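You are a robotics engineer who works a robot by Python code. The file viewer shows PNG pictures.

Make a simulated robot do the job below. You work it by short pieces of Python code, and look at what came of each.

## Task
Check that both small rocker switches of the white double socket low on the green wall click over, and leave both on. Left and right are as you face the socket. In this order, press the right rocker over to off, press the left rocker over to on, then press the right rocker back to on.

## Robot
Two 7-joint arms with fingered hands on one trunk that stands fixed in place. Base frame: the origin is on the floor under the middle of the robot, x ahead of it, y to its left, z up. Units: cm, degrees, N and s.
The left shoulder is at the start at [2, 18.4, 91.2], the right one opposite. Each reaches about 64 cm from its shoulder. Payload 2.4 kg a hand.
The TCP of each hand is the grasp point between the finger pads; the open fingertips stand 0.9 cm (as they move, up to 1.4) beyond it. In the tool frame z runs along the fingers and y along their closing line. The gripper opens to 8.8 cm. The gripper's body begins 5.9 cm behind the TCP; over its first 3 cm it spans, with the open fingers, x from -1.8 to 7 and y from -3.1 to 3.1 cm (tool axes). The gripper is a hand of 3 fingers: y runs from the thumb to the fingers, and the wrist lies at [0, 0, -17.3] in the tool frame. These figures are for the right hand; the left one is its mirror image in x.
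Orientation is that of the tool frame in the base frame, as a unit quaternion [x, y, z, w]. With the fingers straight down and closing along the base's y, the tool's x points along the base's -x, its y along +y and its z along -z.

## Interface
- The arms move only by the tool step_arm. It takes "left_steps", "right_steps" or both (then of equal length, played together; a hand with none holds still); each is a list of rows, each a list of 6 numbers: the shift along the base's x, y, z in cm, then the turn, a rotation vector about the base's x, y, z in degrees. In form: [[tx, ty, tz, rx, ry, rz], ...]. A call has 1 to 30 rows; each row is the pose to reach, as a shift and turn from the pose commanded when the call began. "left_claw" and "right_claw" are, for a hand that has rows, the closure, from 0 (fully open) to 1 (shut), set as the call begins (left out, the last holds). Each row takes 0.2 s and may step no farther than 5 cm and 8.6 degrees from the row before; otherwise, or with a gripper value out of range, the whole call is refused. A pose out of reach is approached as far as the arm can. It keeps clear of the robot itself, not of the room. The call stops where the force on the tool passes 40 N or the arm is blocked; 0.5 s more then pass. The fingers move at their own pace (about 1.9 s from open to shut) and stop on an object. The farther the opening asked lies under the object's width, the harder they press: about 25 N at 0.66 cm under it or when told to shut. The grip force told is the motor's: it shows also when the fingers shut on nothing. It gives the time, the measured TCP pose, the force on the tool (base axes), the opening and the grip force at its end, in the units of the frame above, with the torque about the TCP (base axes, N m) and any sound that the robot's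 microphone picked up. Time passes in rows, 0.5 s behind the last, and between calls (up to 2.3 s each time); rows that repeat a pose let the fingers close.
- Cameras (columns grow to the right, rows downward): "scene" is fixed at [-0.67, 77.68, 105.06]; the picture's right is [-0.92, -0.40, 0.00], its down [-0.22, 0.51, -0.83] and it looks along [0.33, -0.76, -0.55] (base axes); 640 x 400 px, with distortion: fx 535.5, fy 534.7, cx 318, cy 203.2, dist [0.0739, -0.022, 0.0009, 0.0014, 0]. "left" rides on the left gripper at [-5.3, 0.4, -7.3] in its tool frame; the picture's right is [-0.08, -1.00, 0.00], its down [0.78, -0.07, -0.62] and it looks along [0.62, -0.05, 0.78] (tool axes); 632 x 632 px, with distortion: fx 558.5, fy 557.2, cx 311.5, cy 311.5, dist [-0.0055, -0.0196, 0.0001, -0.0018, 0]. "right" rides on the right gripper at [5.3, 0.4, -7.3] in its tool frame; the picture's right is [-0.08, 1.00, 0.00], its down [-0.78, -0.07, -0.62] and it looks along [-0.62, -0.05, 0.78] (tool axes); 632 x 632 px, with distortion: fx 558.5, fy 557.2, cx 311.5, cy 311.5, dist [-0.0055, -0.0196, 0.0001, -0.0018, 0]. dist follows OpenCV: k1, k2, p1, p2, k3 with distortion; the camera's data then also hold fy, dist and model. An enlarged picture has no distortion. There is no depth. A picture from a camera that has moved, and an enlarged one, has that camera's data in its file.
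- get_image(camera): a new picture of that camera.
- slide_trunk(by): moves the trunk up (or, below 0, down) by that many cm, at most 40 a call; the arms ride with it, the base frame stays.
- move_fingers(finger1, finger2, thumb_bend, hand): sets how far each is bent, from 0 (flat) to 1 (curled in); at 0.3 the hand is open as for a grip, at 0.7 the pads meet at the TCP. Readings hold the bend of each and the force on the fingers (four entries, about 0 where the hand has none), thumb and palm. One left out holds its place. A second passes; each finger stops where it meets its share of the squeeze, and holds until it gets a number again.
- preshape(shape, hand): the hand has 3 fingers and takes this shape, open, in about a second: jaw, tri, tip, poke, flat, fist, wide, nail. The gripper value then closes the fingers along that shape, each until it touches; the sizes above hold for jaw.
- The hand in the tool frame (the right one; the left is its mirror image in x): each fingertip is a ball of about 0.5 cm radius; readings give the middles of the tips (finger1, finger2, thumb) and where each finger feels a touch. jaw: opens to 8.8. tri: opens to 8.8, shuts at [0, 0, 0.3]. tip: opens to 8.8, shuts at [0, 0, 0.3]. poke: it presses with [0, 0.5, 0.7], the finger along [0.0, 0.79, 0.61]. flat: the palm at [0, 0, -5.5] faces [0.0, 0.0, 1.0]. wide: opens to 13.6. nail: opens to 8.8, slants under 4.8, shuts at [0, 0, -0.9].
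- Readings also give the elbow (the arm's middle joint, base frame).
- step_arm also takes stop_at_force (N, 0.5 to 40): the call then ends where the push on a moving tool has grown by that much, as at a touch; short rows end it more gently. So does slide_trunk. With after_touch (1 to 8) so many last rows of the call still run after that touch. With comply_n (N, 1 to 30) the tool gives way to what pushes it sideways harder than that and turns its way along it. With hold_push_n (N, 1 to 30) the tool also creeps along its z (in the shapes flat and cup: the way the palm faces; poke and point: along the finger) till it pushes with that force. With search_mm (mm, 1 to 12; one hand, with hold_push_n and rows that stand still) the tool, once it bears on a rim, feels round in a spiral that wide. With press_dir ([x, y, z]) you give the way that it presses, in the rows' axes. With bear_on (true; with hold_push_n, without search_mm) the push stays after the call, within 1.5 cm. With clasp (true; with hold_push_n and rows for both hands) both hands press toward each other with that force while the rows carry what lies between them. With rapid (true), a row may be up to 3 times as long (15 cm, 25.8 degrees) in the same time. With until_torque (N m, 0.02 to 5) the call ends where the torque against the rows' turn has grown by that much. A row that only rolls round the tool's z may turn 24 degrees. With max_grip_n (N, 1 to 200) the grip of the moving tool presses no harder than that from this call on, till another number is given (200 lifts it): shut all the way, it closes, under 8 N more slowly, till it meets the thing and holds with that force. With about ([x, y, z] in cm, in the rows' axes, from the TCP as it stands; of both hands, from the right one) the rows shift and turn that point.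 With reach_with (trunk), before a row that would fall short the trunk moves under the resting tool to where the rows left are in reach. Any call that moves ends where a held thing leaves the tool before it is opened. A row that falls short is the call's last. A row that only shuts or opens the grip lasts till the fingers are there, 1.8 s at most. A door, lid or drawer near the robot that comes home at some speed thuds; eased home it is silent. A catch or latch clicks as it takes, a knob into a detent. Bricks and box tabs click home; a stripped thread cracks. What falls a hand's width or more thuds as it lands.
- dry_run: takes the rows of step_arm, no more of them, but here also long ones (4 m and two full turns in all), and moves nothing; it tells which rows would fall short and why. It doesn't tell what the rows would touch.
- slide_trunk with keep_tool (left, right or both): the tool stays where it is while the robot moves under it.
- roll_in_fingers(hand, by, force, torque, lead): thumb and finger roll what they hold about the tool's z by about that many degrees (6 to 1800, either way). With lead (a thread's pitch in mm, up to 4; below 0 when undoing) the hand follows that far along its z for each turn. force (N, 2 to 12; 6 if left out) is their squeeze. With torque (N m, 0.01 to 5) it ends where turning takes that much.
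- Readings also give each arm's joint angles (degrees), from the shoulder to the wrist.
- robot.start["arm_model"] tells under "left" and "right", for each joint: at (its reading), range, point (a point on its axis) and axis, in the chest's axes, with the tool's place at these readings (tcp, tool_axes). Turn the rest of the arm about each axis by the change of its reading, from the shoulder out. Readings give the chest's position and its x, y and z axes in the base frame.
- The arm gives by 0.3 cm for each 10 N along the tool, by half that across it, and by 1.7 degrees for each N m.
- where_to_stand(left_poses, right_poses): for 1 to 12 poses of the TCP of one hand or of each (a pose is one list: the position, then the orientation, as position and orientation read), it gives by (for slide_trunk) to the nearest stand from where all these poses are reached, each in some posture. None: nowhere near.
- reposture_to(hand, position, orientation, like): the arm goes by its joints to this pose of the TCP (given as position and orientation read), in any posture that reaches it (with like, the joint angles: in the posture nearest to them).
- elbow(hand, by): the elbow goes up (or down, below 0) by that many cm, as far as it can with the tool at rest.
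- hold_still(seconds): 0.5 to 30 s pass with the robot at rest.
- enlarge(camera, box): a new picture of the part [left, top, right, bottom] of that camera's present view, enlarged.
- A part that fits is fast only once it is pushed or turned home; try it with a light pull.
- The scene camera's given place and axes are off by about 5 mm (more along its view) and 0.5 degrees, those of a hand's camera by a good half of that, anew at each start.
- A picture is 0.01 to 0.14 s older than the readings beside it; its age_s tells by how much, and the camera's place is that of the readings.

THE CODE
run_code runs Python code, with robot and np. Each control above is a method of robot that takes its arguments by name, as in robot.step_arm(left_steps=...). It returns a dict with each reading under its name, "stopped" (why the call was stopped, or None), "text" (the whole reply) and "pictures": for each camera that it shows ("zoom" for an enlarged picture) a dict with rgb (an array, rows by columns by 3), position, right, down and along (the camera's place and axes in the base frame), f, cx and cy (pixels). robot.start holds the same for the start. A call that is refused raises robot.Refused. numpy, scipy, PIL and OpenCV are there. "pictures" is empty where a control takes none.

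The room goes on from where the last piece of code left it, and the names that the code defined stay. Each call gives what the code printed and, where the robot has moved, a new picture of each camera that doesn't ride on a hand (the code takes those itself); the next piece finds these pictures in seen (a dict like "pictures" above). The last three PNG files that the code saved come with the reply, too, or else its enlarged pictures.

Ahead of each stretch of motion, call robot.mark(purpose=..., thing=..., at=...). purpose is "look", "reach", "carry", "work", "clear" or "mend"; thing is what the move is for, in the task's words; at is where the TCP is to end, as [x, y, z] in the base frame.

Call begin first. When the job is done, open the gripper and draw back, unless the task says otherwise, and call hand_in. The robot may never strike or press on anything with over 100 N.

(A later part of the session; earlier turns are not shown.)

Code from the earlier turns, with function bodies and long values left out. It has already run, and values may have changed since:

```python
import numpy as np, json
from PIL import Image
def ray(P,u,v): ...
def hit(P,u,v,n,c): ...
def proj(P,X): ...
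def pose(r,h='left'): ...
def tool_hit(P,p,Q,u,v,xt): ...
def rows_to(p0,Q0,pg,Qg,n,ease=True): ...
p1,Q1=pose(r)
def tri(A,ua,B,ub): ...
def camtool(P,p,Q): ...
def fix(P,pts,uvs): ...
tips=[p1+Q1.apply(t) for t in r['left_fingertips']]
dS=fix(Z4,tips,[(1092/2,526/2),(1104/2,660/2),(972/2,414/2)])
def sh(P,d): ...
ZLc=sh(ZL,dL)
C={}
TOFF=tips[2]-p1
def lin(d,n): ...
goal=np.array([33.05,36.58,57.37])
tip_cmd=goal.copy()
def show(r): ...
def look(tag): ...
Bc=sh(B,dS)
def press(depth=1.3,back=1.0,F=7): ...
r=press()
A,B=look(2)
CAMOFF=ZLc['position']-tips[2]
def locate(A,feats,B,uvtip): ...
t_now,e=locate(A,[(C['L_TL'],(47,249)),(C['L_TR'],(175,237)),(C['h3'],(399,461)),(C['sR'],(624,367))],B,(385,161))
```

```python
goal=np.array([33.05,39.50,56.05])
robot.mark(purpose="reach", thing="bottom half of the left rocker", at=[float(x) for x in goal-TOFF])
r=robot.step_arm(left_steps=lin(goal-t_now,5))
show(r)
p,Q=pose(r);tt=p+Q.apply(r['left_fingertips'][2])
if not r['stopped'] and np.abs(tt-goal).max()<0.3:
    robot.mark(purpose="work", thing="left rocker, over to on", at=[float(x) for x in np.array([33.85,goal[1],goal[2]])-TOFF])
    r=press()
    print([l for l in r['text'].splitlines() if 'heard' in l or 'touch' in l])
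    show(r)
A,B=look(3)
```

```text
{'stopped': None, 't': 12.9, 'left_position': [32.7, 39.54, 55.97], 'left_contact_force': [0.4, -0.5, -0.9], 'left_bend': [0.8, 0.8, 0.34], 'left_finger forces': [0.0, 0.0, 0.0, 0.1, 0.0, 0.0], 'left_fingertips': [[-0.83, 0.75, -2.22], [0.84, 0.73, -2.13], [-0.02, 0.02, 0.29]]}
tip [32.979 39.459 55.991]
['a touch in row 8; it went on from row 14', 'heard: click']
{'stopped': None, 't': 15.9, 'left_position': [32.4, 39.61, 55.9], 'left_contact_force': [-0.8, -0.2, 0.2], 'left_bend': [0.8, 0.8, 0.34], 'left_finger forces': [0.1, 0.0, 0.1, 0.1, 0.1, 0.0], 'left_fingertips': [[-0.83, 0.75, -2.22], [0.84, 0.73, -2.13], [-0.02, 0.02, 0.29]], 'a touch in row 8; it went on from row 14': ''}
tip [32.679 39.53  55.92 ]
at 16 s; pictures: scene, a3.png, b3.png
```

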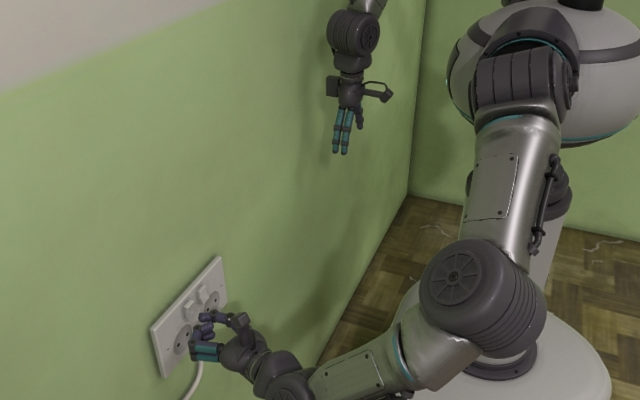

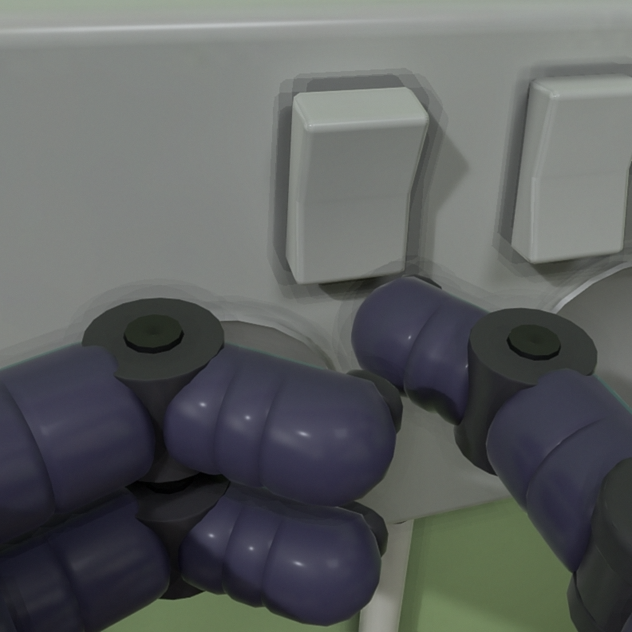

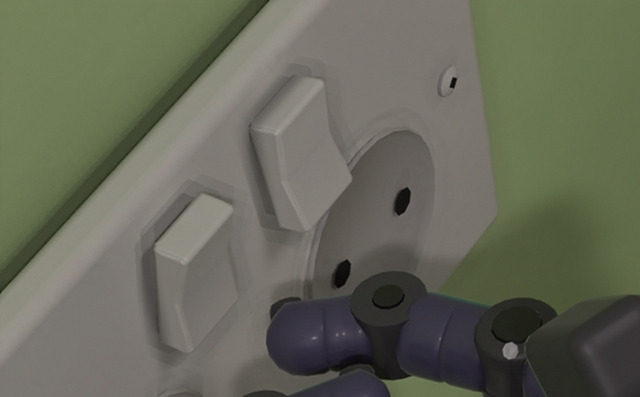

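```python
dy=np.array([0,39.41-36.46,0])
t_now,e=locate(A,[(C['R_TL']+dy,(306,129)),(C['R_TR']+dy,(426,121)),(C['R_BL']+dy,(300,281)),(C['R_BR']+dy,(403,272))],B,(301,340))
print(t_now,e)
assert np.abs(t_now-np.array([32.68,39.53,55.95])).max()<0.3
goal=np.array([33.05,36.54,56.07])
robot.mark(purpose="reach", thing="bottom half of the right rocker", at=[float(x) for x in goal-TOFF])
r=robot.step_arm(left_steps=lin(goal-t_now,5))
show(r)
p,Q=pose(r);tt=p+Q.apply(r['left_fingertips'][2])
if not r['stopped'] and np.abs(tt-goal).max()<0.3:
    robot.mark(purpose="work", thing="right rocker, back to on", at=[float(x) for x in np.array([33.85,goal[1],goal[2]])-TOFF])
    r=press()
    print([l for l in r['text'].splitlines() if 'heard' in l or 'touch' in l])
    show(r)
A,B=look(4)
```

```text
[32.635 39.424 56.101] 0.12079833064904832
{'stopped': None, 't': 17.3, 'left_position': [32.78, 36.63, 55.83], 'left_contact_force': [0.1, 0.0, -0.8], 'left_bend': [0.8, 0.8, 0.35], 'left_finger forces': [0.0, 0.0, 0.0, 0.0, 0.0, 0.0], 'left_fingertips': [[-0.83, 0.75, -2.22], [0.84, 0.73, -2.13], [-0.02, 0.02, 0.29]]}
tip [33.059 36.55  55.85 ]
['a touch in row 7; it went on from row 14', 'heard: click']
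{'stopped': None, 't': 19.9, 'left_position': [32.34, 36.46, 55.91], 'left_contact_force': [0.4, 0.0, -0.4], 'left_bend': [0.8, 0.8, 0.34], 'left_finger forces': [0.0, 0.1, 0.1, 0.0, 0.1, 0.0], 'left_fingertips': [[-0.83, 0.75, -2.22], [0.84, 0.73, -2.13], [-0.02, 0.02, 0.29]], 'a touch in row 7; it went on from row 14': ''}
tip [32.62  36.381 55.93 ]
at 20 s; pictures: scene, a4.png, b4.png
```

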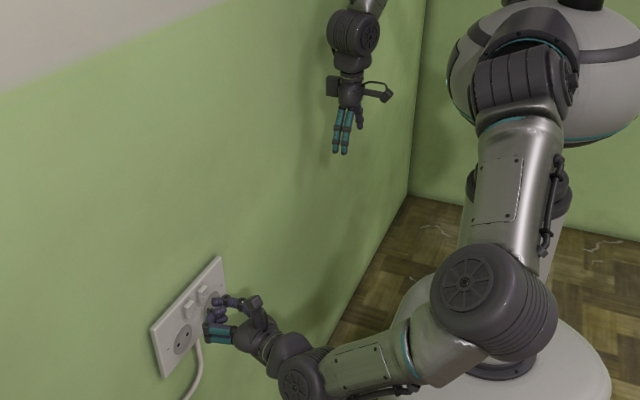

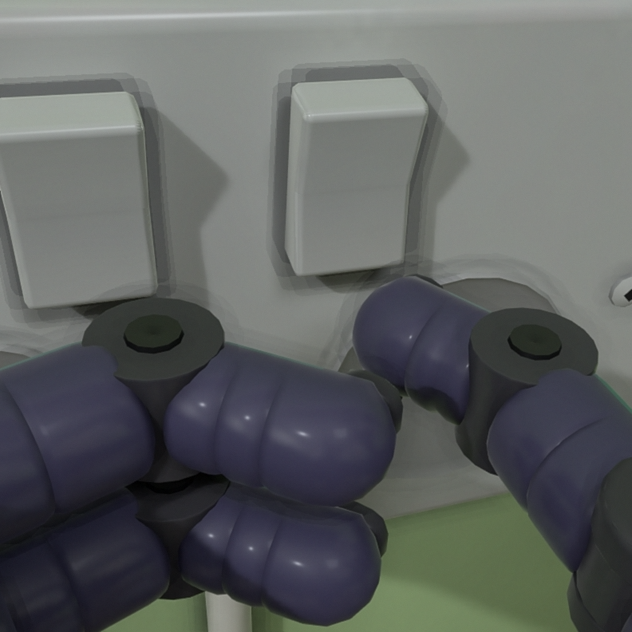

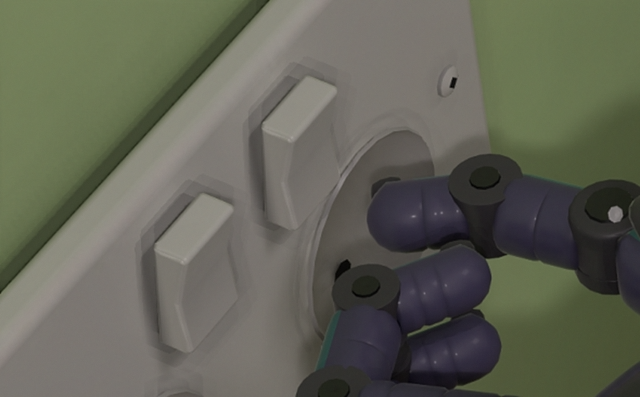

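```python
p,Q=pose(r)
d=np.array([-10,0,4.0])
rows=lin(d,7)
dr=robot.dry_run(left_steps=rows)['text'];print(dr)
if dr.startswith('every row'):
    robot.mark(purpose="clear", thing="double socket", at=[float(x) for x in p+d])
    r=robot.step_arm(left_steps=rows)
    show(r)
    r=robot.preshape(shape="jaw",hand="left")
    print(r['text'])
B=robot.enlarge(camera="scene", box=[175,275,235,325])['pictures']['zoom']
Image.fromarray(B['rgb']).save('b5.png')
L5=robot.get_image(camera="left")['pictures']['left']
Image.fromarray(L5['rgb']).save('l5.png')
```

```text
every row is in reach
left fingertips at the last pose, as now bent (base frame): [[20.5, 38.0, 60.8], [20.5, 38.0, 59.2], [22.6, 36.5, 60.0]]
{'stopped': None, 't': 21.7, 'left_position': [22.25, 36.63, 59.9], 'left_contact_force': [0.1, 1.1, 0.1], 'left_bend': [0.8, 0.8, 0.35], 'left_finger forces': [0.0, 0.1, 0.0, 0.0, 0.0, 0.0], 'left_fingertips': [[-0.83, 0.75, -2.22], [0.84, 0.73, -2.13], [0.02, -0.02, 0.21]]}
tip [22.441 36.54  59.88 ]
t: 22.6
left_position: [22.28, 36.64, 59.89]
left_orientation: [0.122, 0.695, -0.124, 0.698]
left_contact_force: [-0.1, -0.6, 0.1]
left_wrist_torque: [0.01, -0.01, -0.04]
left_opening: 8.65
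left_finger_force: 0.1
left_shape: jaw
left_bend: [0.31, 0.31, 0.31]
left_finger forces: [0.0, 0.1, 0.0, 0.0, 0.1, 0.1]
left_fingertips: [[-0.83, 4.78, 0.34], [0.75, 4.8, 0.36], [-0.01, -4.94, 0.32]]
left_joint angles: [102.9, 117.3, 24.2, 102.1, 40.1, -53.1, -74.2]
left_elbow: [-7.29, 40.0, 77.39]
right_position: [27.57, 0.53, 64.28]
right_orientation: [0.0, 1.0, 0.0, 0.001]
right_contact_force: [-0.1, -0.2, 0.7]
right_wrist_torque: [0.02, -0.01, 0.0]
right_opening: 8.77
right_finger_force: 0.1
right_shape: jaw
right_bend: [0.3, 0.3, 0.3]
right_finger forces: [0.0, 0.0, 0.0, 0.1, 0.1, 0.0]
right_fingertips: [[0.73, 4.93, 0.41], [-0.81, 4.87, 0.37], [-0.07, -4.98, 0.29]]
right_joint angles: [133.9, -7.5, 42.2, 106.1, -40.2, -40.3, -21.1]
right_elbow: [20.74, -13.51, 97.09]
trunk travel left (down, up): [-3.5, 79.5]
chest position: [0.05, 0.04, 82.07]
chest axes: [[1.0, 0.0, -0.0001], [0.0, 1.0, -0.0002], [0.0001, 0.0002, 1.0]]
at 23 s; pictures: scene, b5.png, l5.png
```

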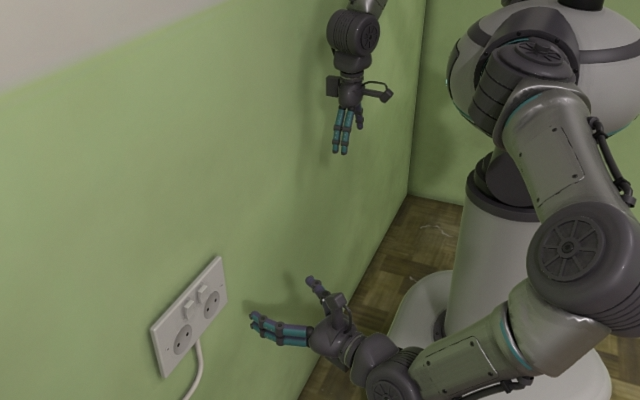

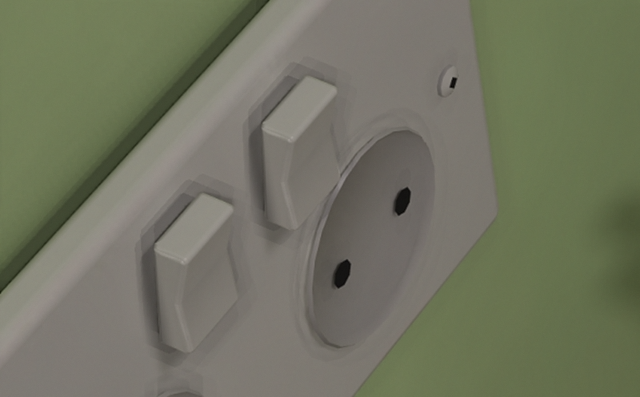

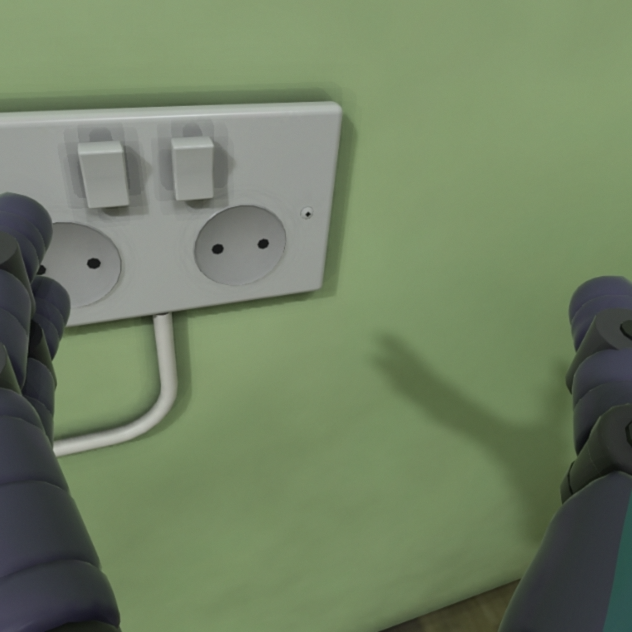

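Request:
hand_in()

```text
Handed in.
```

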